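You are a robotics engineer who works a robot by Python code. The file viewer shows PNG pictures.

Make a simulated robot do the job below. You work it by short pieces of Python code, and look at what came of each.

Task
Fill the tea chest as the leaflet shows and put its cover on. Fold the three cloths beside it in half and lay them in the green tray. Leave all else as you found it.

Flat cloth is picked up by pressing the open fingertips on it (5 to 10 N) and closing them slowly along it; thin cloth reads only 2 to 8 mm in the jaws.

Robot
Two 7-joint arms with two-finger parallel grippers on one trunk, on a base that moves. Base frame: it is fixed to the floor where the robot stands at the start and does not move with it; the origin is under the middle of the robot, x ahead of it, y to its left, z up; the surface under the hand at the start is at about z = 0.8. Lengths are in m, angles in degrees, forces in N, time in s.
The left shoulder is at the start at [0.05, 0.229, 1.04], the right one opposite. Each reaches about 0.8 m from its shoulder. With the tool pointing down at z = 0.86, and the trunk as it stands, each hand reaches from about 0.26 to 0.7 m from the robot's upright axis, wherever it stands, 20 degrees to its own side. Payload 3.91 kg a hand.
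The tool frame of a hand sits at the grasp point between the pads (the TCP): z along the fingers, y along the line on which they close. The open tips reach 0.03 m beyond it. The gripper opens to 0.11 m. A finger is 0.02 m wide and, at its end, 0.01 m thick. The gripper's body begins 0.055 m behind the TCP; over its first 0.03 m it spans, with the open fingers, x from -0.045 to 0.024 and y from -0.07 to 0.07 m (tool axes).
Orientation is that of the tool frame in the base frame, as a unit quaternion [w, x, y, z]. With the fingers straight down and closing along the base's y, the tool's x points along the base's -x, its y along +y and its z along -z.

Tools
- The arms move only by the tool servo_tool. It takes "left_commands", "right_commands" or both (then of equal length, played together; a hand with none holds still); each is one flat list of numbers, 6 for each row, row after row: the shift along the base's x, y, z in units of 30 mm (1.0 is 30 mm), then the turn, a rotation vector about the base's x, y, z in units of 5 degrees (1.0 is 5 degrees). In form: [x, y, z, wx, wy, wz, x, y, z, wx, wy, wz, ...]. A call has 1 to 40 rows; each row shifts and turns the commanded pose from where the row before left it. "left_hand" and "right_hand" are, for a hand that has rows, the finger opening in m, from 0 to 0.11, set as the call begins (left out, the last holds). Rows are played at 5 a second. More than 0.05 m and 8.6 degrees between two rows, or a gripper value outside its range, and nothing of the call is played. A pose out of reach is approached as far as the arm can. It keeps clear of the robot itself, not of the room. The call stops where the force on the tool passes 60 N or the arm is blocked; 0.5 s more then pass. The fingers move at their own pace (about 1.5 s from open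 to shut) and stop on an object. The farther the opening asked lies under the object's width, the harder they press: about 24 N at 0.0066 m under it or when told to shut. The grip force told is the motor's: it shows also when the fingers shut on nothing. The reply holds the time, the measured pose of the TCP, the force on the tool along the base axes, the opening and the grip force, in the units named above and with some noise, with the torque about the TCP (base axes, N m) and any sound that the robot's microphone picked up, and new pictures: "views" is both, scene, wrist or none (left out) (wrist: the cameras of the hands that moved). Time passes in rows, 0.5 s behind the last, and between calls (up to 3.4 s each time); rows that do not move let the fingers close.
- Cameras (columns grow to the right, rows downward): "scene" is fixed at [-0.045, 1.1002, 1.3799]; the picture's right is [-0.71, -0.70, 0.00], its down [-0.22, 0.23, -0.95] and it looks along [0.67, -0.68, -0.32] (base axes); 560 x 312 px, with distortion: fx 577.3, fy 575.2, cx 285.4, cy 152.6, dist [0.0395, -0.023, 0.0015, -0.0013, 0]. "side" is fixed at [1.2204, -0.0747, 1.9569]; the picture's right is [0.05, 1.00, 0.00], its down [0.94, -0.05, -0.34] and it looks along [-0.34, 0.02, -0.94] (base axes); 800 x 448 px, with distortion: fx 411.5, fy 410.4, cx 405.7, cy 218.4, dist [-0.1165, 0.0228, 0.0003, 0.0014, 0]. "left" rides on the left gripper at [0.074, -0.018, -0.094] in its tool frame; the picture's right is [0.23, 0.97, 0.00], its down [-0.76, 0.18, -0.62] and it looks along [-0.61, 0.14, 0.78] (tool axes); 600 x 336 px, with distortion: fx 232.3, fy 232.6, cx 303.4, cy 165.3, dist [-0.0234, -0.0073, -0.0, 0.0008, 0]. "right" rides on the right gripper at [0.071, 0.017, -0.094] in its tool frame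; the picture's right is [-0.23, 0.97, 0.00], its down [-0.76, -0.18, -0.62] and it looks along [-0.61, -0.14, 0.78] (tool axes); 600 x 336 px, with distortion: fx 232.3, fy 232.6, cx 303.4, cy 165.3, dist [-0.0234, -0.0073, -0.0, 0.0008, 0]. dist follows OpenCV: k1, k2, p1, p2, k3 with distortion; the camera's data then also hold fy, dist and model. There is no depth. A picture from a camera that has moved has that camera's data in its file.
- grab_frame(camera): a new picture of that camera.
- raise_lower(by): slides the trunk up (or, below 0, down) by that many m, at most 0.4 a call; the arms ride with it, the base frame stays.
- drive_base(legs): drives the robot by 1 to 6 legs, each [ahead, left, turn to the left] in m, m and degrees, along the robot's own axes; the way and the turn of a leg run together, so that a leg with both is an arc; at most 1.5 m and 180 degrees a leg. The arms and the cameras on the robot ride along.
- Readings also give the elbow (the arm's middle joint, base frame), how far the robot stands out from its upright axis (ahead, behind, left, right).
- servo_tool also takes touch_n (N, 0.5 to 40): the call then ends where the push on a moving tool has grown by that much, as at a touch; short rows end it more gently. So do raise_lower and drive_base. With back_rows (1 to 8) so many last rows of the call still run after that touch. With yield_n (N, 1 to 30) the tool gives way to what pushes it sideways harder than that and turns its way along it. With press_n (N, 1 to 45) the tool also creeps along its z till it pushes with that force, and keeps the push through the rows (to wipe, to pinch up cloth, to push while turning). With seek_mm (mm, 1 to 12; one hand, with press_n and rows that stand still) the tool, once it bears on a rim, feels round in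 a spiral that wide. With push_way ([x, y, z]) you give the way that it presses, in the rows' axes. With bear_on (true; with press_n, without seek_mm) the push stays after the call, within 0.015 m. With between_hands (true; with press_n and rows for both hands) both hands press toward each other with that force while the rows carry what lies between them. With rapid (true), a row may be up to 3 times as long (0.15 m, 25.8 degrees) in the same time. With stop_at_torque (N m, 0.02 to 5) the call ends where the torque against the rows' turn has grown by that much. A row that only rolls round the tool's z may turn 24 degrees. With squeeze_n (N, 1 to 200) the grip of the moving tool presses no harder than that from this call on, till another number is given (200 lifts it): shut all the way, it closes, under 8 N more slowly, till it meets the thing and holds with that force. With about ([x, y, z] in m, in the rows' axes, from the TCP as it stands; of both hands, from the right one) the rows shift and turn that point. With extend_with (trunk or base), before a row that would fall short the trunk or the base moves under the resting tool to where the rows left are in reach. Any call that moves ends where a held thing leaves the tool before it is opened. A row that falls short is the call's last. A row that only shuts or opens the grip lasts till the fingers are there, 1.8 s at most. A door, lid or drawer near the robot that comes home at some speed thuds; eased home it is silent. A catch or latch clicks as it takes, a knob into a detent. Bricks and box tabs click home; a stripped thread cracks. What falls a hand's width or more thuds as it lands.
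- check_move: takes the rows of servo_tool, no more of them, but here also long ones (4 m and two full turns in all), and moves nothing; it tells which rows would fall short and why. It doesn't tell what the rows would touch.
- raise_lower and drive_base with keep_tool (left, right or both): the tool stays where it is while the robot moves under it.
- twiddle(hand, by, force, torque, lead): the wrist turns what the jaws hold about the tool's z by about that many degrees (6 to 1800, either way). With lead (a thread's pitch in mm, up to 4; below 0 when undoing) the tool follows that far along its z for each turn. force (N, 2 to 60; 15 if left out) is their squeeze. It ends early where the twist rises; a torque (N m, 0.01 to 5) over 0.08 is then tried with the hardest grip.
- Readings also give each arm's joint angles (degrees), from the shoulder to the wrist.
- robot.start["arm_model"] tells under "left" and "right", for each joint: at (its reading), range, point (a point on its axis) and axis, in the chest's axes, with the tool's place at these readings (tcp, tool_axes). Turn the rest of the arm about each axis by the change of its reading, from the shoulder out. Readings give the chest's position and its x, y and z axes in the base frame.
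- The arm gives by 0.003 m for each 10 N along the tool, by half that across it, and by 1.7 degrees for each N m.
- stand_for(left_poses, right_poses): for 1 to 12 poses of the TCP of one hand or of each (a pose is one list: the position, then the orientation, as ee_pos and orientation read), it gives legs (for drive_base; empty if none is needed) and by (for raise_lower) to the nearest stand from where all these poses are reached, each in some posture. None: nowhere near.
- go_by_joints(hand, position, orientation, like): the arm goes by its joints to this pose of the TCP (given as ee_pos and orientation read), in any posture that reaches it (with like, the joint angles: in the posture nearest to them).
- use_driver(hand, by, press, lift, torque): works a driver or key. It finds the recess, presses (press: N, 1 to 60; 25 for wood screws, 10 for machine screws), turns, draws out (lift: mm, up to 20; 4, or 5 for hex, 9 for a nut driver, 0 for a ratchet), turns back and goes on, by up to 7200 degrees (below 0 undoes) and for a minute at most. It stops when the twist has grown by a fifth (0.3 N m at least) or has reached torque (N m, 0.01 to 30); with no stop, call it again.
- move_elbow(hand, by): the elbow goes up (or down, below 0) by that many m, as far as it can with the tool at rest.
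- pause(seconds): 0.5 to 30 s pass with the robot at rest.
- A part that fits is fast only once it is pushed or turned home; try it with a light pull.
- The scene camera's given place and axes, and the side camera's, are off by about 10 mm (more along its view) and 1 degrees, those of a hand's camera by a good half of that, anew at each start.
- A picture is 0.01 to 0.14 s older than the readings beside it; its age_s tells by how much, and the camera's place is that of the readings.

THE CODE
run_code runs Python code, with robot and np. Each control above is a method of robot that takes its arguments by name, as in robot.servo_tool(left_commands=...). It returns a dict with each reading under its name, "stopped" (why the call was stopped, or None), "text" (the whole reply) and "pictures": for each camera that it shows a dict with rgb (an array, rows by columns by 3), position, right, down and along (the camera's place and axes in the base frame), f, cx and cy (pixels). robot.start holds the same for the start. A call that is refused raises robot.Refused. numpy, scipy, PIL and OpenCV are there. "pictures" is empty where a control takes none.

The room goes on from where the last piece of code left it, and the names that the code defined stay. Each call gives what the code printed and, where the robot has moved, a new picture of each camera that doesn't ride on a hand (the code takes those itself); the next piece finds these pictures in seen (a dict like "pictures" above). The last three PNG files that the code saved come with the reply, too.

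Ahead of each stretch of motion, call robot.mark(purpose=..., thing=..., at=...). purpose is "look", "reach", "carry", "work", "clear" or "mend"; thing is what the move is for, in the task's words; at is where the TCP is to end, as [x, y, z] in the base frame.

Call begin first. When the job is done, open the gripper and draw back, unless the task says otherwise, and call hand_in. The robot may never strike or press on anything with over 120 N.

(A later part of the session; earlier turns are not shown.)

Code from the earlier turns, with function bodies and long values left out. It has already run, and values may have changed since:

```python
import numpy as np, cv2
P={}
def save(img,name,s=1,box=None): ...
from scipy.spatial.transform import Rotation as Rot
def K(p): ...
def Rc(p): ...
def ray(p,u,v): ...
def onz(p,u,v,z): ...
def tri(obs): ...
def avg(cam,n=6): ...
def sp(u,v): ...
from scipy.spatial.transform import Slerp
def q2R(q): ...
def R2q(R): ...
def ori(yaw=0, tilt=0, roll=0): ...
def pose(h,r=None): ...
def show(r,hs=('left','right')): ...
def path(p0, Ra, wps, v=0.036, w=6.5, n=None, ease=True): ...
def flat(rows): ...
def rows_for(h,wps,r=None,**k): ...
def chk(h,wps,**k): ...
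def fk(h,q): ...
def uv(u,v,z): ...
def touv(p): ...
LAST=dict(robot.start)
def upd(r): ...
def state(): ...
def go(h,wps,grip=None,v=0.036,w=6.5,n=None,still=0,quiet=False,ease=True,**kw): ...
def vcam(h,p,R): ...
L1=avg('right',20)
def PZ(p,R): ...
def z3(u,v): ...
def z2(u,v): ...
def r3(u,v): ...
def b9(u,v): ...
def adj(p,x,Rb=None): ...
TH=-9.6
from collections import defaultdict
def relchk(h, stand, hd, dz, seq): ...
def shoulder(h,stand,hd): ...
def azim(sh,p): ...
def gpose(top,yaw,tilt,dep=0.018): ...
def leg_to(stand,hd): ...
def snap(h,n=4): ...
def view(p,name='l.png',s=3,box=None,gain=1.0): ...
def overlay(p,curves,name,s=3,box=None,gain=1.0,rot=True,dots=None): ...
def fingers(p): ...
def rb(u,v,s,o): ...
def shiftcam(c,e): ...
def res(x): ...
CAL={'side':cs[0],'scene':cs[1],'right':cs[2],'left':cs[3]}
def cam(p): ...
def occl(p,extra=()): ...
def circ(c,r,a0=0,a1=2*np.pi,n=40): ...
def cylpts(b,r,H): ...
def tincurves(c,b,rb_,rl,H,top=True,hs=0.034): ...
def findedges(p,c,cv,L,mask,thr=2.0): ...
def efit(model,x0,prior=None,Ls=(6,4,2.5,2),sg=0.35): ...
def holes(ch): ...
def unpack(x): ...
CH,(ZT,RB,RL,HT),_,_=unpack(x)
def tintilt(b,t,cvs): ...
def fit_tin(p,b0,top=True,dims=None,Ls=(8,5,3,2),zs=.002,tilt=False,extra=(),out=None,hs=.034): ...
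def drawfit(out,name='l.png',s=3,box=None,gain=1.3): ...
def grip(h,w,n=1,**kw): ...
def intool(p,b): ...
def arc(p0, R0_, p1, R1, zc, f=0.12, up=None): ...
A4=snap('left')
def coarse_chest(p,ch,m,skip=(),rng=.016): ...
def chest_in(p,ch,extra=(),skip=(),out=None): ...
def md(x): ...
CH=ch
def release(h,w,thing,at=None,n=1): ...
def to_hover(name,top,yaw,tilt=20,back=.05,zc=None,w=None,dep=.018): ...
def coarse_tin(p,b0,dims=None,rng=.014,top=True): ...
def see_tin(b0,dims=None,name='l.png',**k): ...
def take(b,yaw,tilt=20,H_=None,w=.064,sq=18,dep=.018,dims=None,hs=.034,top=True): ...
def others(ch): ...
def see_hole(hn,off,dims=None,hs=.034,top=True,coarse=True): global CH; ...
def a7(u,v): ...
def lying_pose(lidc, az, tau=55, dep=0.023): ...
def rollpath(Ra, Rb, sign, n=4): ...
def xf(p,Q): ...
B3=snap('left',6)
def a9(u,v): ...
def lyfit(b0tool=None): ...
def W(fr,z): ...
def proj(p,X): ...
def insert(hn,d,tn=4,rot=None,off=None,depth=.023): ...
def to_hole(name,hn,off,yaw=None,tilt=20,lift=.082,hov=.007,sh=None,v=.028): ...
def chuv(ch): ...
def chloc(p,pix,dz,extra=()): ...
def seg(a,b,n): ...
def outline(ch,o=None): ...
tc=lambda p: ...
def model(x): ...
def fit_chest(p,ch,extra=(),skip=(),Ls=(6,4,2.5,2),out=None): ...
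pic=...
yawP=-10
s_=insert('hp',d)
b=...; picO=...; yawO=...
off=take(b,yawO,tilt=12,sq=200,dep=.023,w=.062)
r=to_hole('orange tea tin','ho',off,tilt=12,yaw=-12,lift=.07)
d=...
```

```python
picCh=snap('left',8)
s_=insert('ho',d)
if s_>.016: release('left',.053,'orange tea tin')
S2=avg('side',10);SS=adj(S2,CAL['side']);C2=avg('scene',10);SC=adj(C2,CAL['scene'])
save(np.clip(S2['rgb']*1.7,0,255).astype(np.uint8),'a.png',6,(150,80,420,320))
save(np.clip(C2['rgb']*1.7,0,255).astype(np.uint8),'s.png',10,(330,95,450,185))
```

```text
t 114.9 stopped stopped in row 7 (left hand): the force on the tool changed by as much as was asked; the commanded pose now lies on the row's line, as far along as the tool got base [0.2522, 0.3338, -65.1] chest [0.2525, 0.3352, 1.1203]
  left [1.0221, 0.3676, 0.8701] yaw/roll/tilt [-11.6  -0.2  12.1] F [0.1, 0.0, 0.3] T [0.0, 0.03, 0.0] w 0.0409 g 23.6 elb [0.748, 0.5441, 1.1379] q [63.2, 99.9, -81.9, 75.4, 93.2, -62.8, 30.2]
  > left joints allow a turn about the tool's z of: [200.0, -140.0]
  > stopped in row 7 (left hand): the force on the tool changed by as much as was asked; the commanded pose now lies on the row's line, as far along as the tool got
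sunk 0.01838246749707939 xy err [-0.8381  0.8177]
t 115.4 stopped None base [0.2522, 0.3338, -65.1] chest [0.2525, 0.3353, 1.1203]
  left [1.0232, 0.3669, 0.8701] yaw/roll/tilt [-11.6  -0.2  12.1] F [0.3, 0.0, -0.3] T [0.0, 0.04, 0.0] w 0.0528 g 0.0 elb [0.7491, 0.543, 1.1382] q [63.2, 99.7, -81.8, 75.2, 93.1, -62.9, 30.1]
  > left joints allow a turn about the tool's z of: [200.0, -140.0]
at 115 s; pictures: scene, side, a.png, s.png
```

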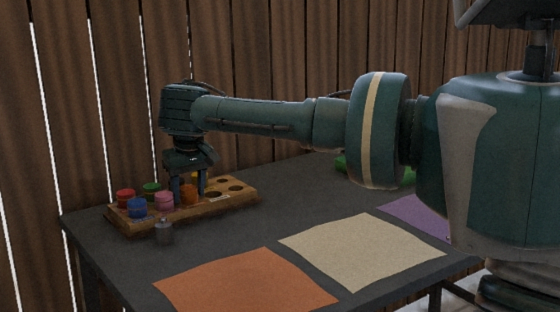

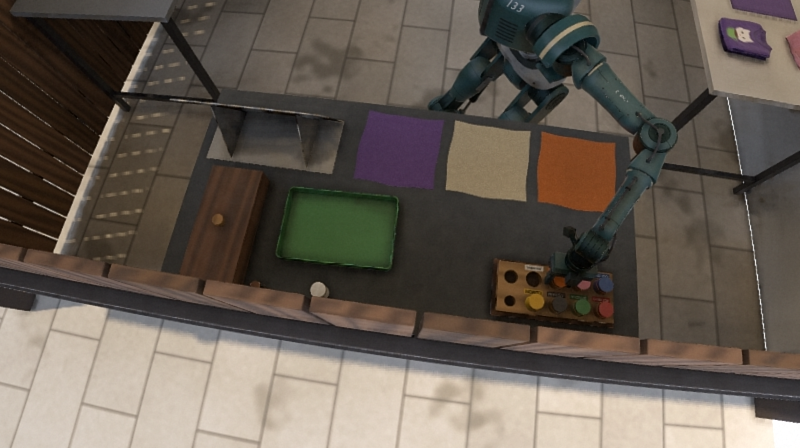

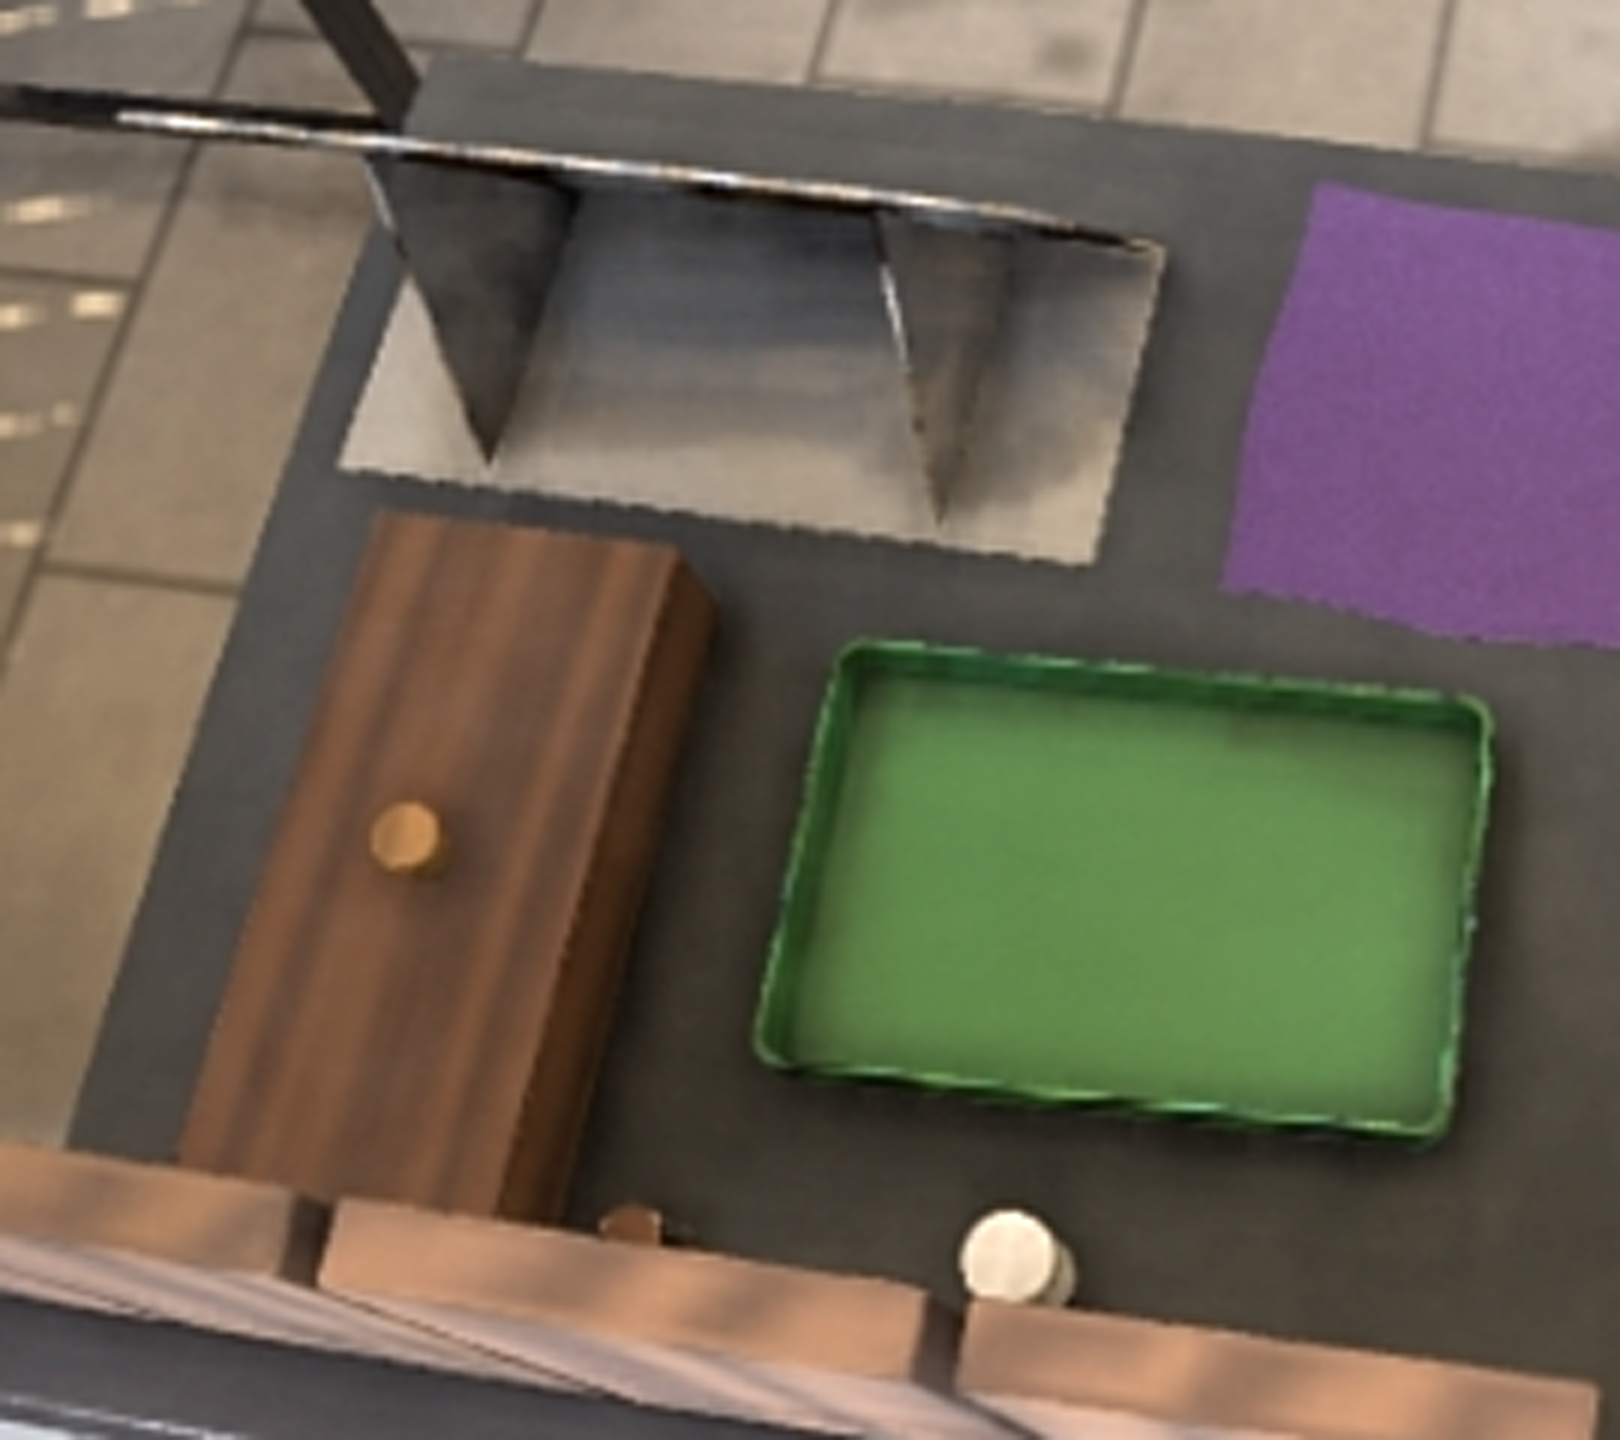

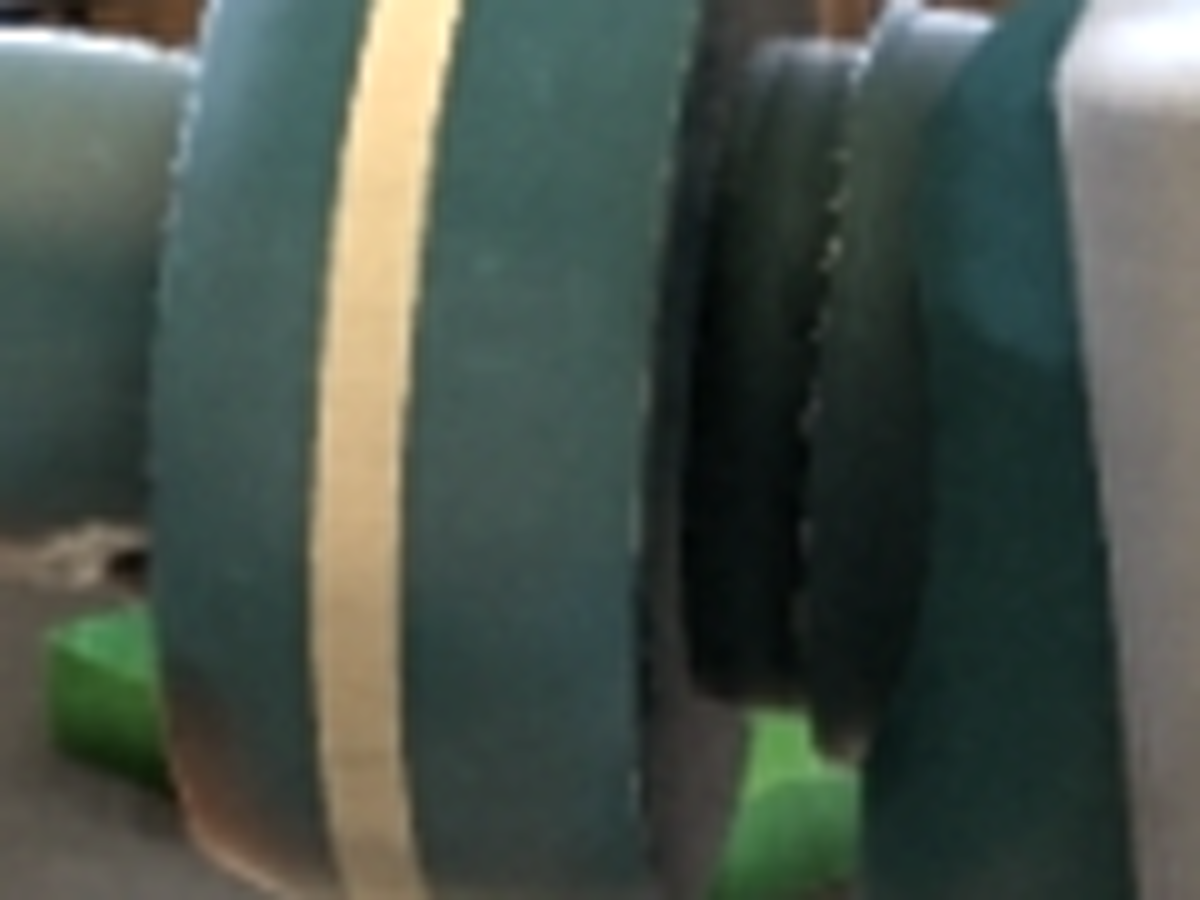

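```python
def a6(u,v): return (150+(u+.5)/6-.5,80+(v+.5)/6-.5)
L1['h']='right';cL=cam(L1)
bl=onz(SS,*a6(1165,247),ZT+.002);print('easel bottom left',touv(bl), touv(onz(cam(dict(P['right'],h='right')),*r3(1472,692),ZT)))
print('bottom right',touv(onz(cL,*r3(1500,945),ZT)))
X,e=tri([(SS,*a6(120,117)),(cL,*r3(1267,322))]);print('top right',touv(X),e)
print('top left',touv(onz(cL,*r3(438,462),X[2])))
for nm,a in dict(nr=(378,510),nl=(680,547),fl=(497,1210),fr=(183,1155)).items():
    print(nm,[touv(onz(SS,*a6(*a),z)) for z in (.865,.875)])
print('cover foot',touv(onz(SS,*a6(722,610),ZT)),touv(onz(SS,*a6(562,1222),ZT)))
print('cover corner from picO',touv(onz(cam(picO),*r3(1693,494),ZT)))
c=cam(picO);f0=onz(c,*r3(1693,494),ZT);d_=ray(c,*r3(1782,385));t=np.linalg.norm((f0-c['position'])[:2])/np.linalg.norm(d_[:2]);print('cover top',c['position']+t*d_)
print('timer side',touv(onz(SS,*a6(631,1235),.85)))
cB=cam(B3);print('timer',[ (touv(x),e) for x,e in [tri([(SS,*a6(631,1235)),(cB,*r3(72,396)),(adj(P['scene'],CAL['scene']),*z3(1190,368))])]], touv(onz(cB,*r3(163,398),ZT+.002)))
print('table back edge',touv(onz(cam(A4),*r3(255,476),ZT)),touv(onz(cam(A4),*r3(1795,778),ZT)),touv(onz(cam(pic if 0 else picO),*r3(160,364),ZT)))
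print('tray',[touv(onz(SS,*a6(*a),.83)) for a in[(840,635),(1500,700),(1445,1145),(750,1062)]])
for z in (1.4,1.5,1.6): print('fence top',z,touv(onz(SS,*a6(640,1240),z)))
```

```text
easel bottom left [ 0.4975 -0.1607  0.7968] [ 0.5024 -0.165   0.7948]
bottom right [ 0.4973 -0.5895  0.7948]
top right [ 0.6456 -0.5812  1.0629] [array([-0.4, -0.4]), array([ 0.7, -0.7])]
top left [ 0.6393 -0.166   1.0629]
nr [array([ 0.7375, -0.5132,  0.865 ]), array([ 0.7419, -0.5073,  0.875 ])]
nl [array([ 0.7392, -0.3517,  0.865 ]), array([ 0.7436, -0.3473,  0.875 ])]
fl [array([ 1.0739, -0.3556,  0.865 ]), array([ 1.0753, -0.3512,  0.875 ])]
fr [array([ 1.071 , -0.5122,  0.865 ]), array([ 1.0723, -0.5062,  0.875 ])]
cover foot [ 0.7412 -0.3514  0.7948] [ 1.0657 -0.3536  0.7948]
cover corner from picO [ 0.7395 -0.3437  0.7948]
cover top [ 0.6721 -0.4622  0.8598]
timer side [ 1.0742 -0.2969  0.85  ]
timer [(array([ 1.0739, -0.299 ,  0.8447]), [array([-0. ,  0.2]), array([2.3, 0.1]), array([-0.2,  1.2])])] [ 1.0606 -0.2644  0.7968]
table back edge [1.1401 0.7919 0.7948] [1.1313 0.1319 0.7948] [1.1435 0.404  0.7948]
tray [array([ 0.7617, -0.2734,  0.83  ]), array([0.7546, 0.0589, 0.83  ]), array([0.9785, 0.0632, 0.83  ]), array([ 0.983 , -0.2674,  0.83  ])]
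fence top 1.4 [ 1.1466 -0.081   1.4   ]
fence top 1.5 [ 1.1594 -0.0426  1.5   ]
fence top 1.6 [ 1.1723 -0.0042  1.6   ]
at 115 s; pictures: none, as the robot has not moved
```

```python
got=defaultdict(set)
cp=np.array(LAST['chest position']);h0=-64.9
for dh in (-30,-15,0,15,30):
    hd=h0+dh;Rz=Rot.from_euler('z',hd,degrees=True)
    for u0 in (0.2,0.23,0.26,0.29):
        for v0 in np.arange(-.3,.55,.07):
            c=uv(u0,v0,0)
            L=[PZ(c+Rz.apply([0.05,0.79,1.08]),ori(hd+90,0)),PZ(c+Rz.apply([0.6,0.23,1.08]),ori(hd,0))]
            Rr=[PZ(c+Rz.apply([0.6,-0.23,1.08]),ori(hd,0))]
            r=robot.stand_for(left_poses=L,right_poses=Rr);lg=r.get('legs')
            if lg:
                t=sum(l[2] for l in lg);q=cp+Rot.from_euler('z',h0,degrees=True).apply([lg[0][0],lg[0][1],0]);got[round(t+h0-TH)].add(tuple(float(x) for x in np.round(touv(q)[:2],3)))
for k in sorted(got): print(k,sorted(got[k])[-5:])
```

```text
-85 [(0.193, 0.373), (0.203, -0.168), (0.212, 0.477), (0.217, 0.207), (0.222, -0.064)]
-70 [(0.203, -0.168), (0.212, 0.477)]
-40 [(0.212, 0.477)]
-25 [(0.169, 0.539), (0.212, 0.477), (0.217, 0.207), (0.222, -0.064), (0.236, 0.311)]
at 115 s; pictures: scene, side
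```

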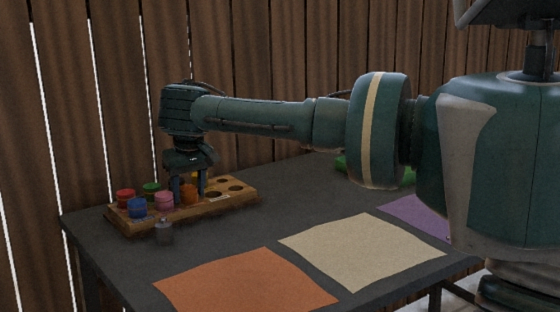

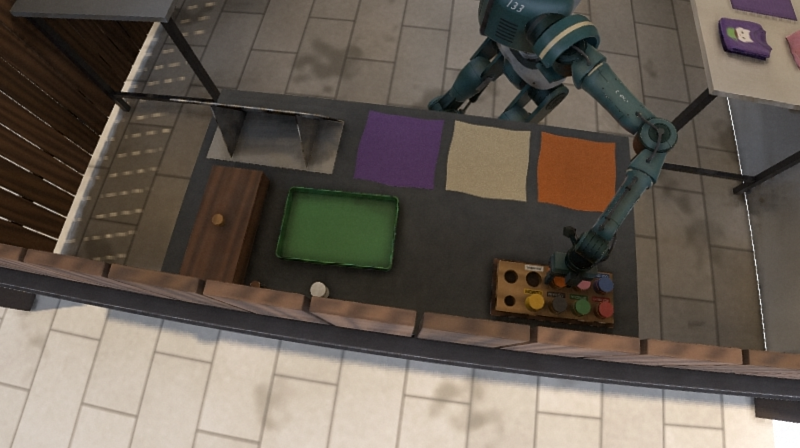

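```python
hdB=TH-68
Wt=uv(1.061,-.120,.8465);Tt=uv(1.076,-.295,.8465)
for vs in (-0.05,-0.02,0.04):
    stB=uv(0.205,vs,0);shB=shoulder('left',stB,hdB);print('shoulder',touv(shB))
    for nm,tops,tl in [('white',[Wt,holes(CH)['hw'][0]+[0,0,.033]],32),('white',[Wt,holes(CH)['hw'][0]+[0,0,.033]],36),('timer',[Tt],36)]:
        seq=[]
        for top in tops:
            p,R=gpose(top,azim(shB,top),tl,.022)
            seq+=[(p+[0,0,.07],R),(p,R),(p+[0,0,.07],R)]
            print(round(float(np.linalg.norm(p-R.apply([0,0,.19])-shB-[0,0,1.12])),3),end=' ')
        print(nm,tl,end=': ');relchk('left',stB,hdB,0.0,seq)
ft=onz(SS,128,110,0);print('other table foot',touv(ft));
for z in (.7,.75,.8,.9): print(z,touv(onz(SS,17,15,z)),touv(onz(SS,168,20,z)))
```

```text
shoulder [ 0.4361 -0.0106  0.    ]
0.536 0.601 white 32: every row is in reach
0.526 0.591 white 36: every row is in reach
0.591 timer 36: every row is in reach
shoulder [0.4361 0.0194 0.    ]
0.542 0.581 white 32: every row is in reach
0.532 0.571 white 36: every row is in reach
0.603 timer 36: every row is in reach
shoulder [0.4361 0.0794 0.    ]
0.557 0.544 white 32: every row is in reach
0.547 0.534 white 36: every row is in reach
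0.631 timer 36: left hand would fall short: row 1, 2, 3 (row 1: joint 4 at its end (1 is at the shoulder); short by 0.02 m and 2.0 degrees; no clear posture reaches the last pose from here; it does with the base 0.1 m ahead and 0.0 to the left; with extend_with the robot looks for a place from which the rows are in reach)
other table foot [ 0.0608 -1.6726 -0.    ]
0.7 [ 0.0209 -1.8174  0.7   ] [ 0.0202 -1.0303  0.7   ]
0.75 [ 0.0688 -1.7395  0.75  ] [ 0.0682 -0.9839  0.75  ]
0.8 [ 0.1166 -1.6615  0.8   ] [ 0.1161 -0.9374  0.8   ]
0.9 [ 0.2124 -1.5056  0.9   ] [ 0.2119 -0.8445  0.9   ]
at 115 s; pictures: scene, side
```

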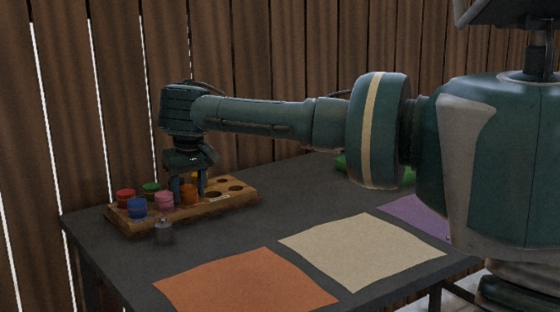

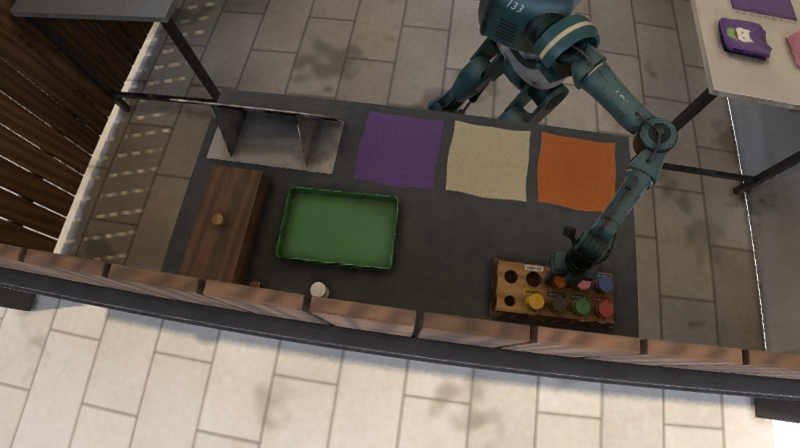

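```python
def heading():
    ax=np.array(LAST['chest axes']);return np.degrees(np.arctan2(ax[0][1],ax[0][0]))
def premap(p,R,stand,hd):
    cp=np.array(LAST['chest position'])*[1,1,0];Rz=Rot.from_euler('z',heading()-hd,degrees=True)
    return cp+Rz.apply(np.array(p)-stand*[1,1,0]),Rz*R
def drive(stand,hd,**k):
    lg=leg_to(stand,hd);print('leg',np.round(lg,3));r=upd(robot.drive_base(legs=[lg],**k));show(r)
    print('stand',touv(LAST['chest position']),heading()-TH);return r
stB=uv(0.204,-0.04,0);shB=shoulder('left',stB,hdB);yawW=azim(shB,Wt)
p,R=gpose(Wt,yawW,35,.022);ph=p-R.apply([0,0,.075]);ph[2]=.925
pp,RR=premap(ph,R,stB,hdB);p0,Ra=pose('left');print(touv(p0),touv(pp))
robot.mark(purpose='reach',thing='white tea tin',at=p.tolist())
r=go('left',[(p0+[0,0,.04],None),(pp,RR)],v=.03)
r=drive(stB,hdB)
picW=snap('left');view(picW)
```

```text
[0.9477 0.5324 0.8701] [0.9942 0.4811 0.925 ]
t 117.4 stopped None base [0.2521, 0.3338, -65.1] chest [0.2525, 0.3353, 1.1203]
  left [1.06, 0.3079, 0.9247] yaw/roll/tilt [-7.8 -0.1 34.9] F [0.4, 0.3, -0.3] T [-0.03, 0.03, -0.02] w 0.0528 g 0.0 elb [0.7511, 0.5389, 1.1379] q [62.7, 98.8, -74.8, 84.8, 66.7, -55.1, 54.8]
  > left joints allow a turn about the tool's z of: [220.0, -120.0]
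leg [  0.369  -0.187 -12.681]
t 120.0 stopped None base [0.1914, -0.0754, -77.6] chest [0.1937, -0.0738, 1.1204]
  left [0.9753, -0.279, 0.9247] yaw/roll/tilt [-20.5  -0.1  34.9] F [0.6, -0.1, -0.4] T [0.02, 0.03, 0.0] w 0.0528 g 0.0 elb [0.725, 0.0141, 1.138] q [62.7, 98.8, -74.8, 84.8, 66.8, -55.1, 54.7]
  right [-0.1312, -0.5185, 1.1407] yaw/roll/tilt [-86.2  -0.   36.9] F [-0.1, -0.2, 0.0] T [0.03, -0.02, 0.01] w 0.11 g 0.1 elb [-0.323, -0.2358, 1.1249] q [116.7, 93.5, -76.8, 125.9, -91.8, 95.0, -141.0]
stand [ 0.2033 -0.0405  1.1204] -68.08994856988963
at 120 s; pictures: scene, side, l.png
```

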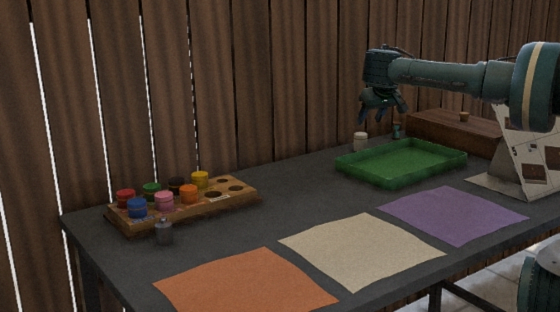

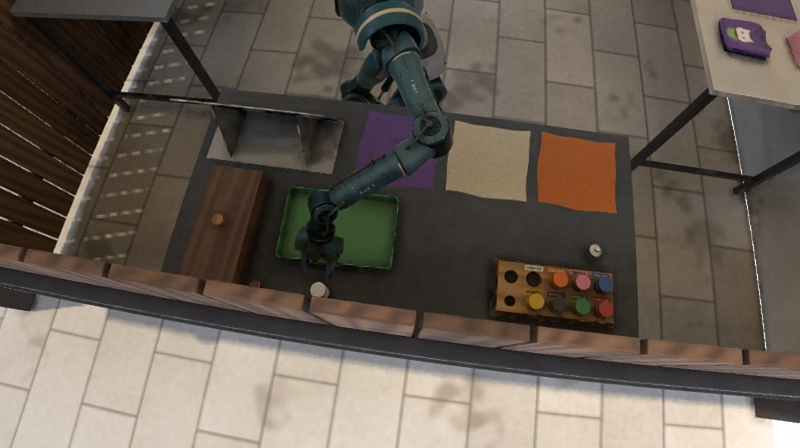

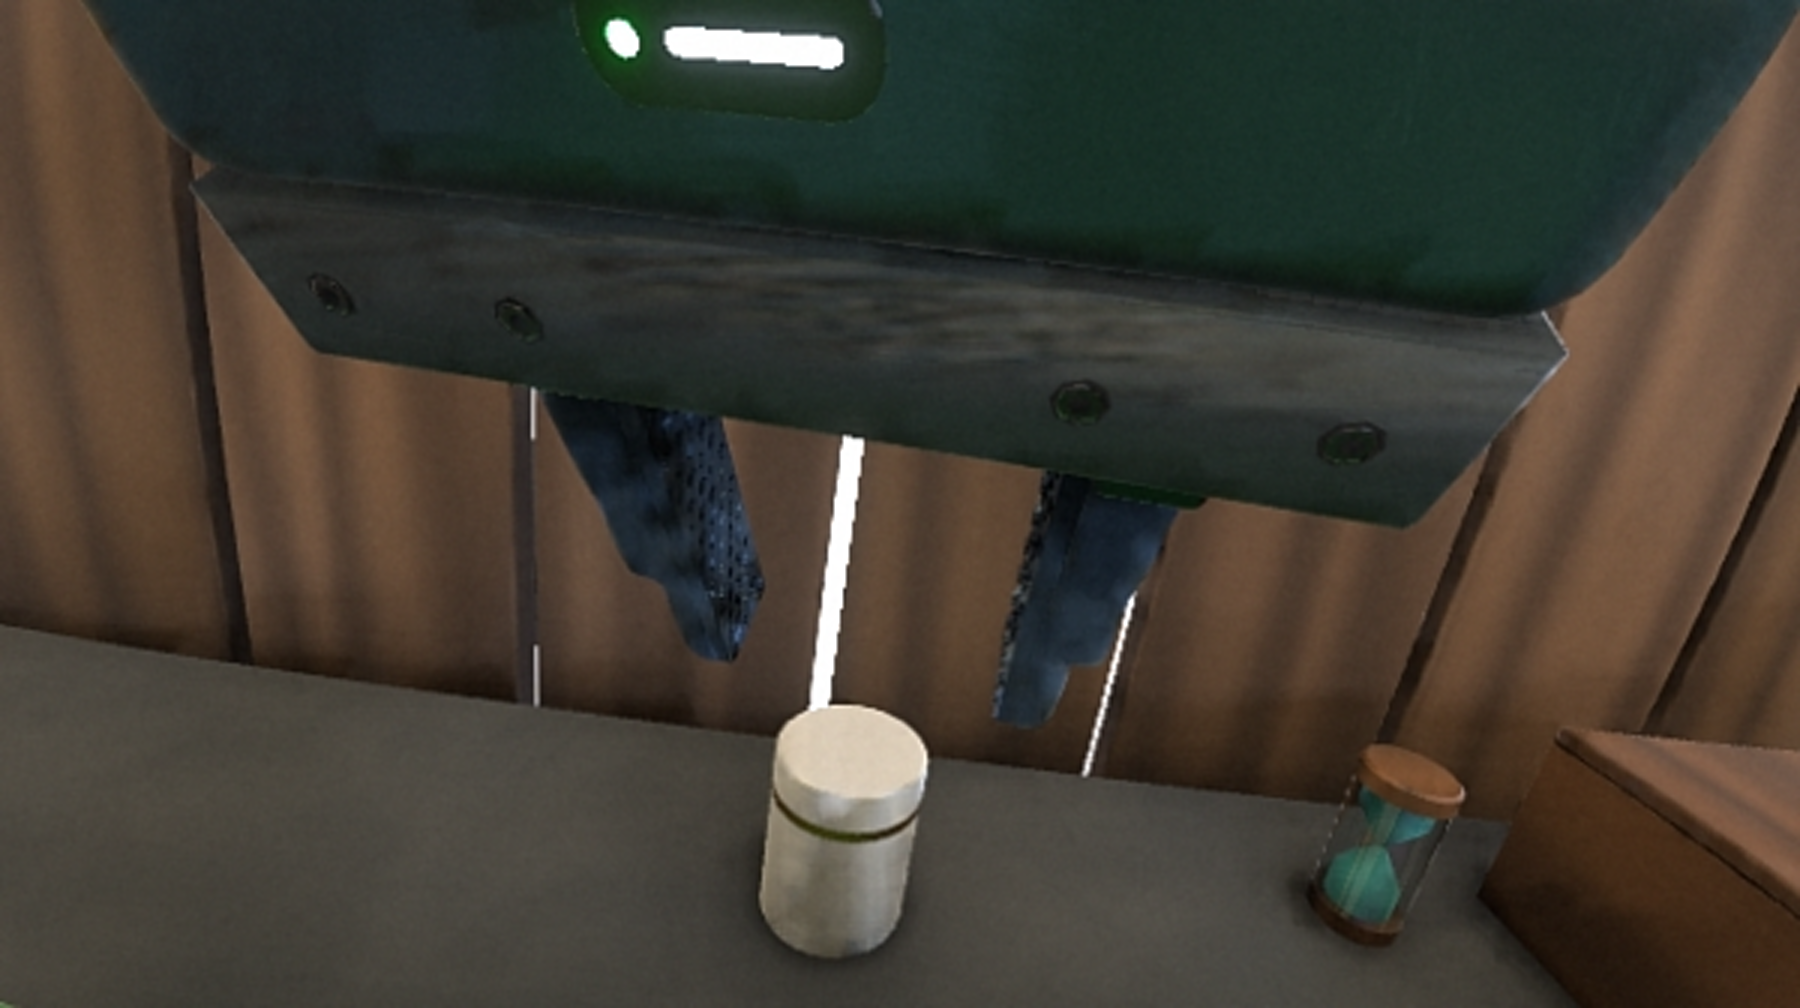

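```python
shB=shoulder('left',np.array(LAST['chest position']),heading())
o=[];b=fit_tin(picW,coarse_tin(picW,np.r_[Wt[:2],ZT]),out=o,Ls=(3,2,2))[:3];drawfit(o,'a.png')
p,R=gpose(b+[0,0,HT],yawW,35,.022)
go('left',[(p-R.apply([0,0,.035])+[0,0,.004],R),(p,R)],v=.022,grip=.064,quiet=True)
r=grip('left',0.0,squeeze_n=200)
G=snap('left');o=[];xg=fit_tin(G,b,tilt=True,Ls=(5,3,2),out=o);drawfit(o);off=intool(G,xg[:3]);print(off)
hc=holes(CH)['hw'][0];Rh=ori(azim(shB,hc),35);ph=hc+[0,0,.010]-Rh.apply(off);p0,Ra=pose('left')
sl=Slerp([0,1],Rot.concatenate([Ra,Rh]))
def W(f,z): q=p0+(ph-p0)*f;q[2]=z;return q
wps=[(W(.01,p0[2]+.05),sl(.02)),(W(.2,.922),sl(.2)),(W(.55,.925),sl(.6)),(W(.94,.925),sl(.97)),(W(.995,.912),Rh),(ph,Rh)]
chk('left',wps,v=.028)
```

```text
tin [ 1.0272 -0.2905  0.799 ] d [-4.9263  0.7699  4.2391] tilt [ 0.0008 -0.0001] n 83 res 0.19
t 122.8 stopped None base [0.1942, -0.0765, -77.4] chest [0.1935, -0.0749, 1.1203]
  left [1.0185, -0.2878, 0.8536] yaw/roll/tilt [-20.5   0.   34.9] F [0.4, 0.0, -0.4] T [-0.01, 0.01, -0.02] w 0.0409 g 24.3 elb [0.7351, -0.0319, 1.1099] q [57.6, 88.9, -79.4, 67.0, 70.7, -43.1, 49.5]
  > left joints allow a turn about the tool's z of: [220.0, -120.0]
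tin [ 1.0269 -0.2899  0.8001] d [-0.3485  0.5418  1.1089] tilt [ 0.0555 -2.1056] n 62 res 0.08
[0.0235 0.0009 0.0488]
26 every row is in reach
at 123 s; pictures: scene, side, a.png, l.png
```

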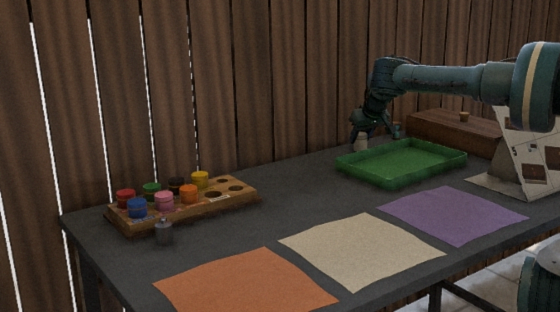

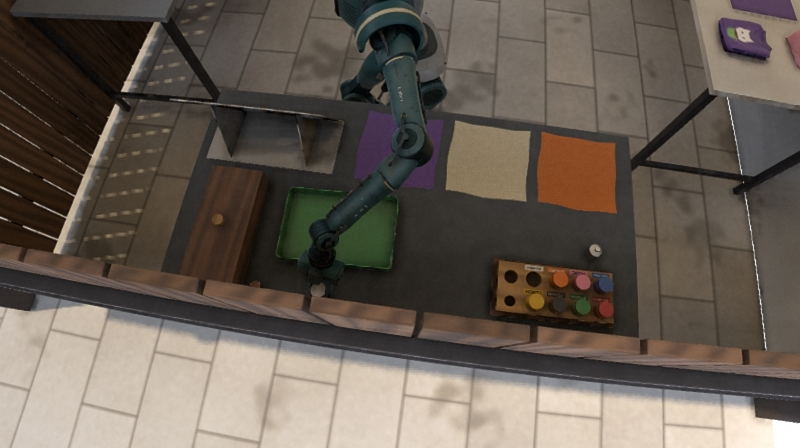

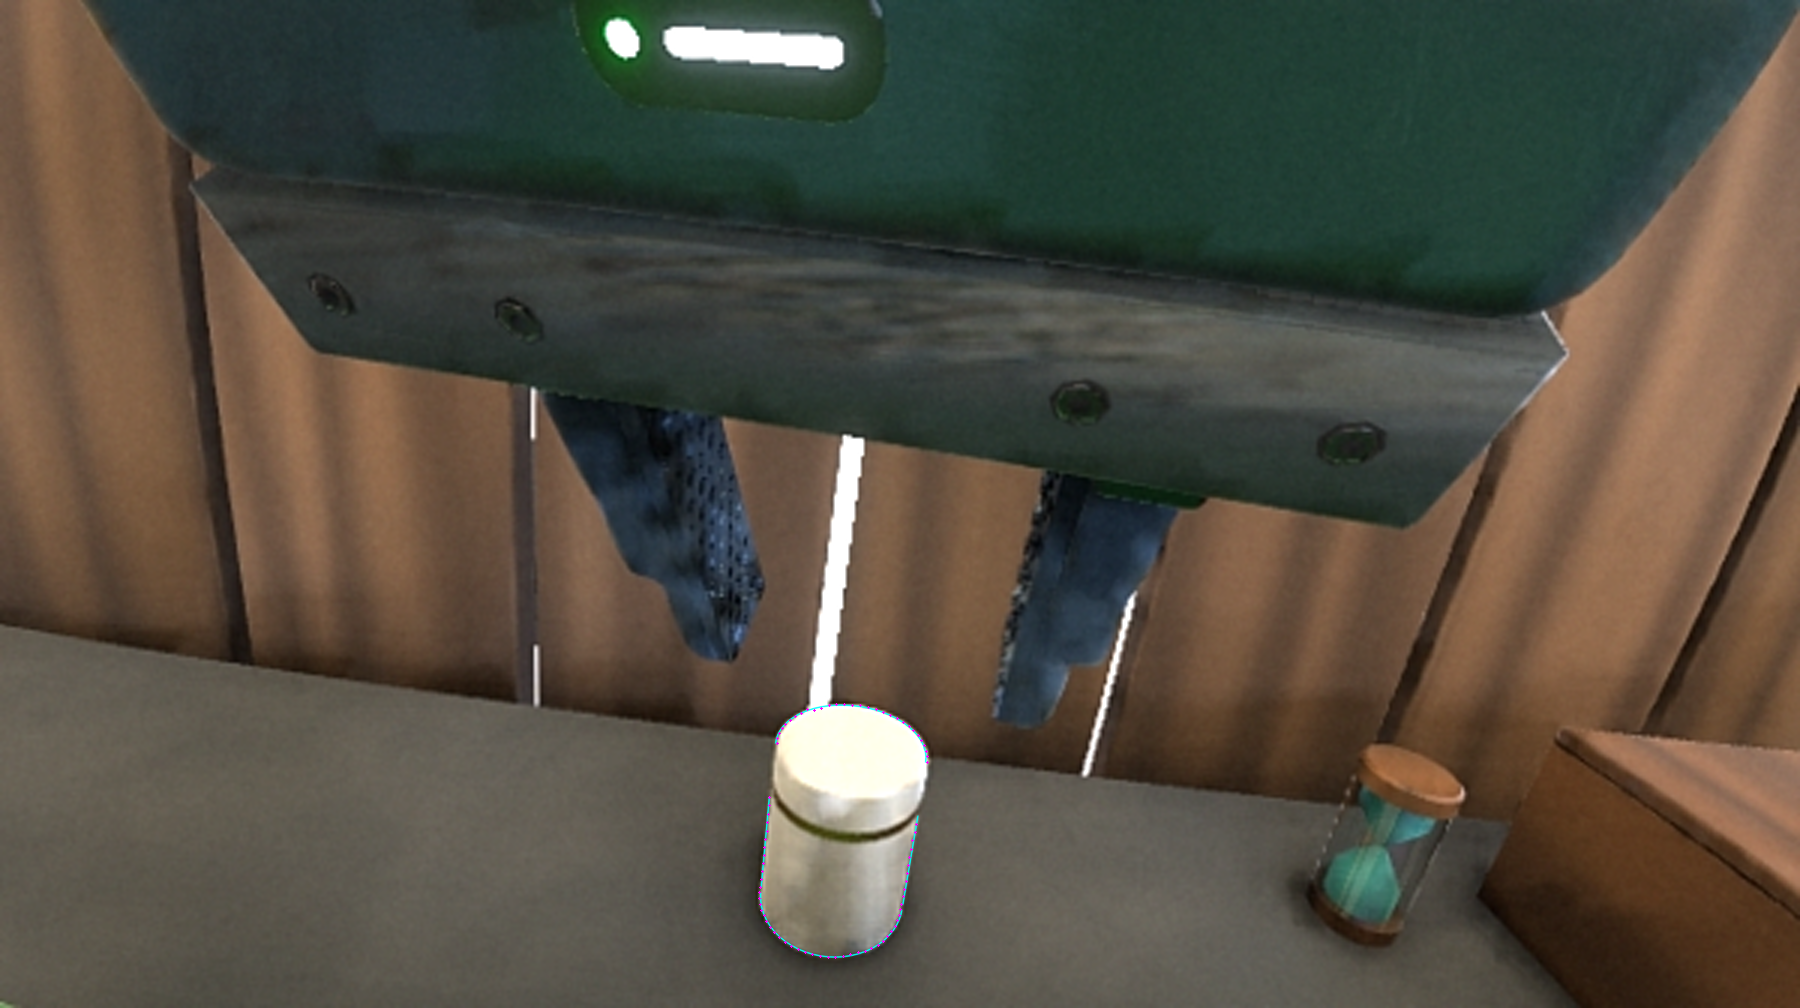

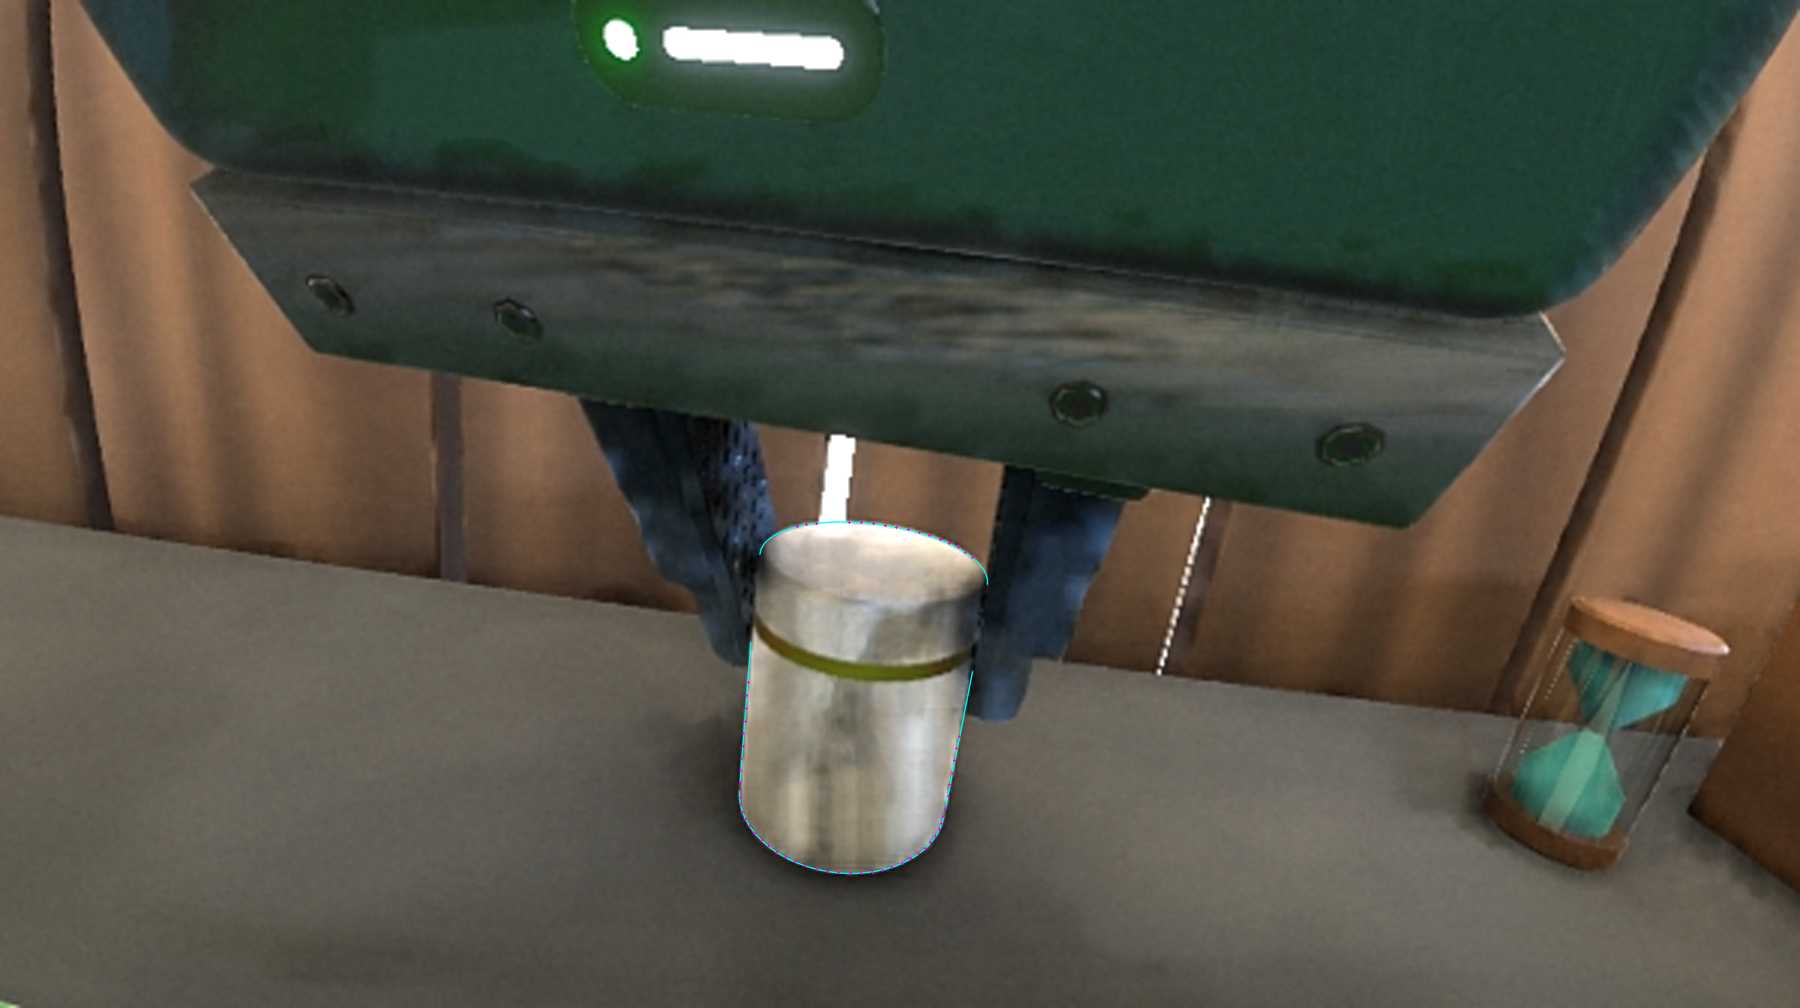

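```python
picW2=G
robot.mark(purpose='carry',thing='white tea tin',at=(ph-[0,0,.0285]).tolist())
r=go('left',wps,v=.028)
if not r['stopped']: d=see_hole('hw',off)
```

```text
t 128.4 stopped None base [0.1942, -0.0765, -77.4] chest [0.1935, -0.0748, 1.1198]
  left [1.0094, 0.2984, 0.8938] yaw/roll/tilt [32.7  0.  35.1] F [0.3, 0.0, -0.7] T [0.01, 0.01, 0.02] w 0.0409 g 24.3 elb [0.638, 0.1539, 1.12] q [87.3, 128.5, -113.6, 40.6, 94.8, -42.5, 28.1]
  > left joints allow a turn about the tool's z of: [200.0, -140.0]
tin [1.0163 0.3042 0.8401] d [-0.0161  0.2967 -0.2165] tilt [ 1.5262 -1.3349] n 65 res 0.09
coarse [-6.  4.  2.]
chest [1.0539 0.3644 0.8361] d [ 0.1529 -0.5085  3.0201] yaw -9.41 tilt [ 1.0588 -0.0366] n 126 res 0.13
hole - tin [-6.245   2.7464 -5.1372] off [0.0235 0.0011 0.049 ]
at 128 s; pictures: scene, side, l.png
```

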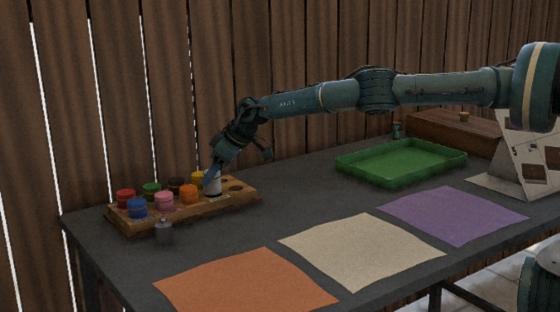

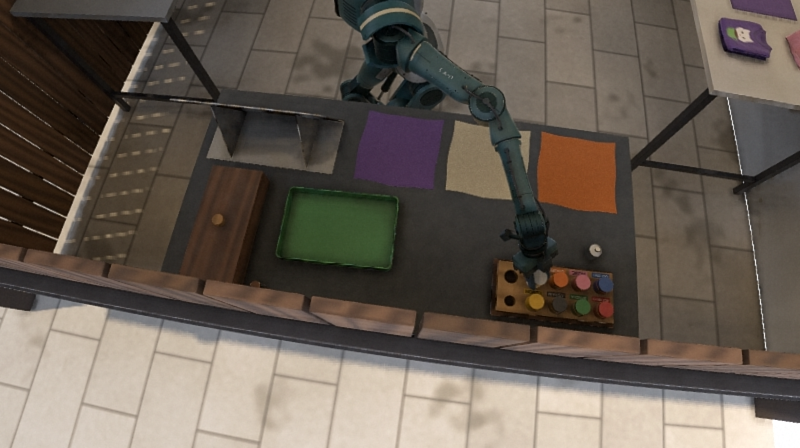

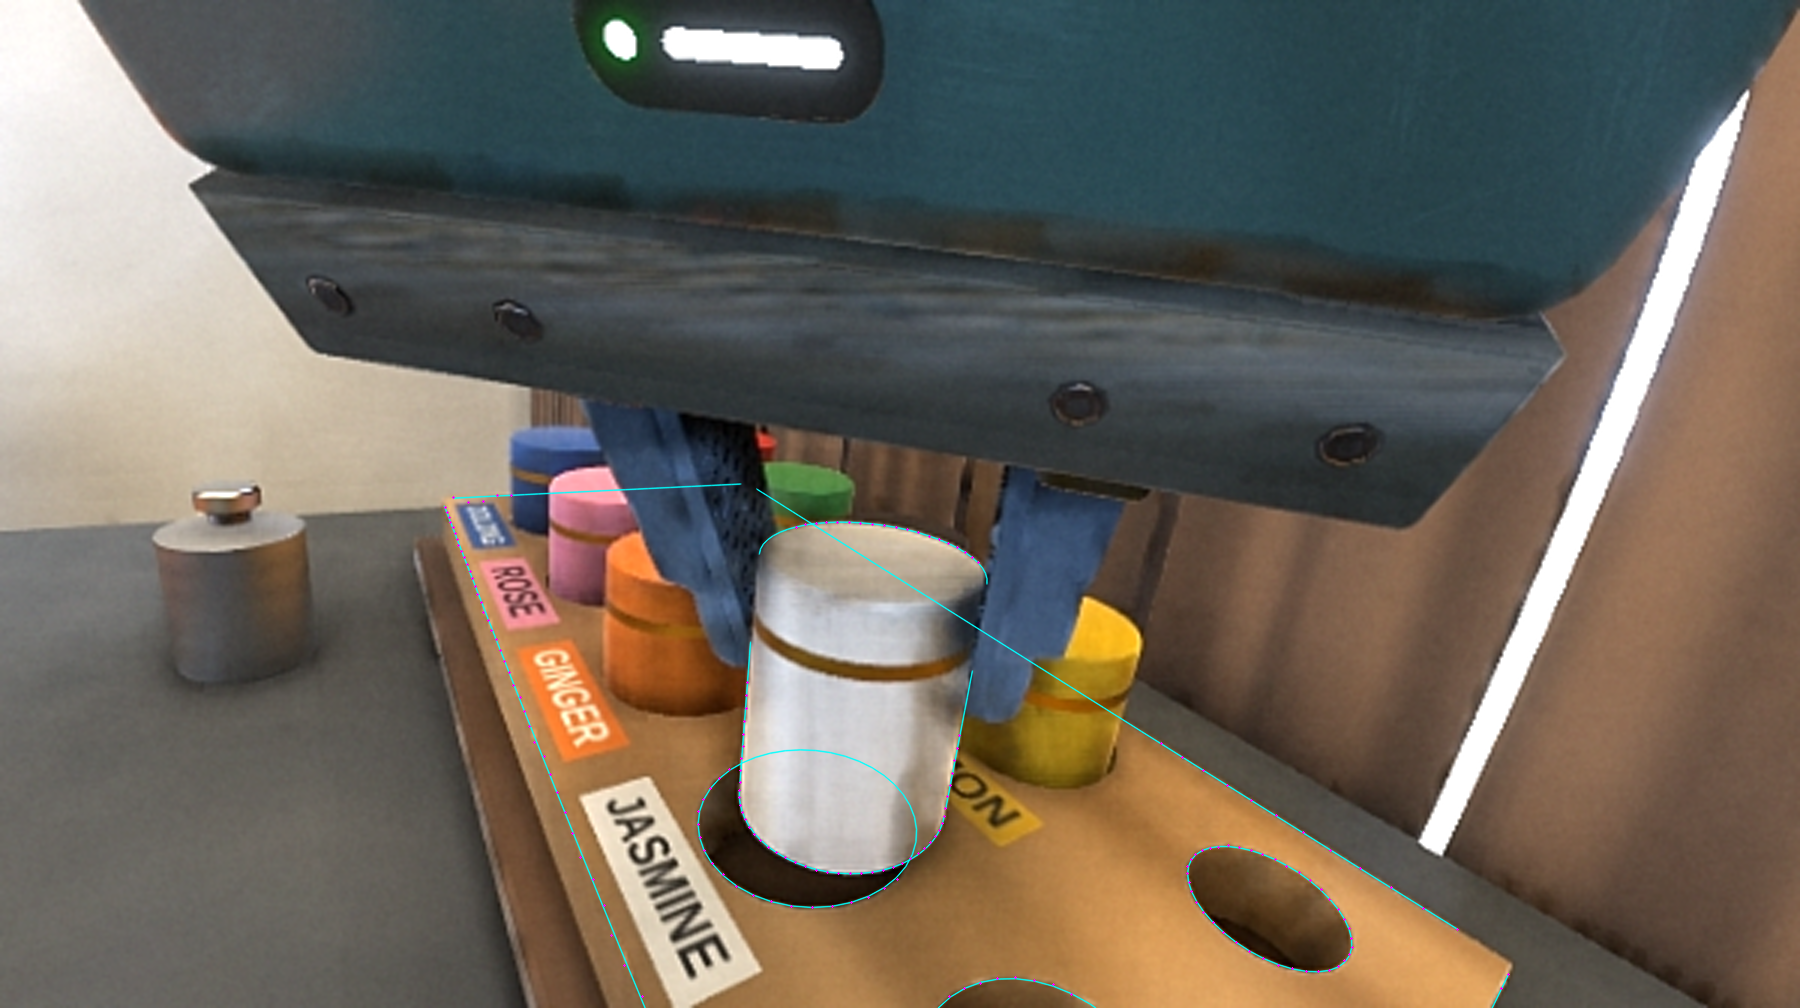

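```python
picI=snap('left',8)
p0,_=pose('left')
go('left',[(p0+[d[0],d[1],-.001],None)],n=2,ease=False,quiet=True)
d=see_hole('hw',off,coarse=False)
if np.linalg.norm(d[:2])<.002:
    s_=insert('hw',d)
```

```text
tin [1.0104 0.3061 0.8397] d [-0.2637 -0.1003  0.0031] tilt [ 1.4213 -1.3907] n 64 res 0.1
chest [1.0544 0.3644 0.8352] d [ 0.5041 -0.0533 -0.8683] yaw -9.56 tilt [ 0.6699 -0.0734] n 125 res 0.18
hole - tin [ 0.0295  0.871  -5.1715] off [0.0238 0.0009 0.0486]
t 131.4 stopped stopped in row 7 (left hand): the force on the tool changed by as much as was asked; the commanded pose now lies on the row's line, as far along as the tool got base [0.1942, -0.0764, -77.4] chest [0.1933, -0.0749, 1.1197]
  left [1.0031, 0.3014, 0.8699] yaw/roll/tilt [32.7  0.  35.1] F [-0.2, -0.3, 0.3] T [0.04, 0.01, 0.02] w 0.0409 g 23.9 elb [0.635, 0.156, 1.1069] q [91.1, 129.1, -116.9, 40.6, 93.3, -40.5, 28.6]
  > left joints allow a turn about the tool's z of: [200.0, -140.0]
  > stopped in row 7 (left hand): the force on the tool changed by as much as was asked; the commanded pose now lies on the row's line, as far along as the tool got
sunk 0.018028540001871374 xy err [-0.5295 -0.271 ]
at 131 s; pictures: scene, side, l.png
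```

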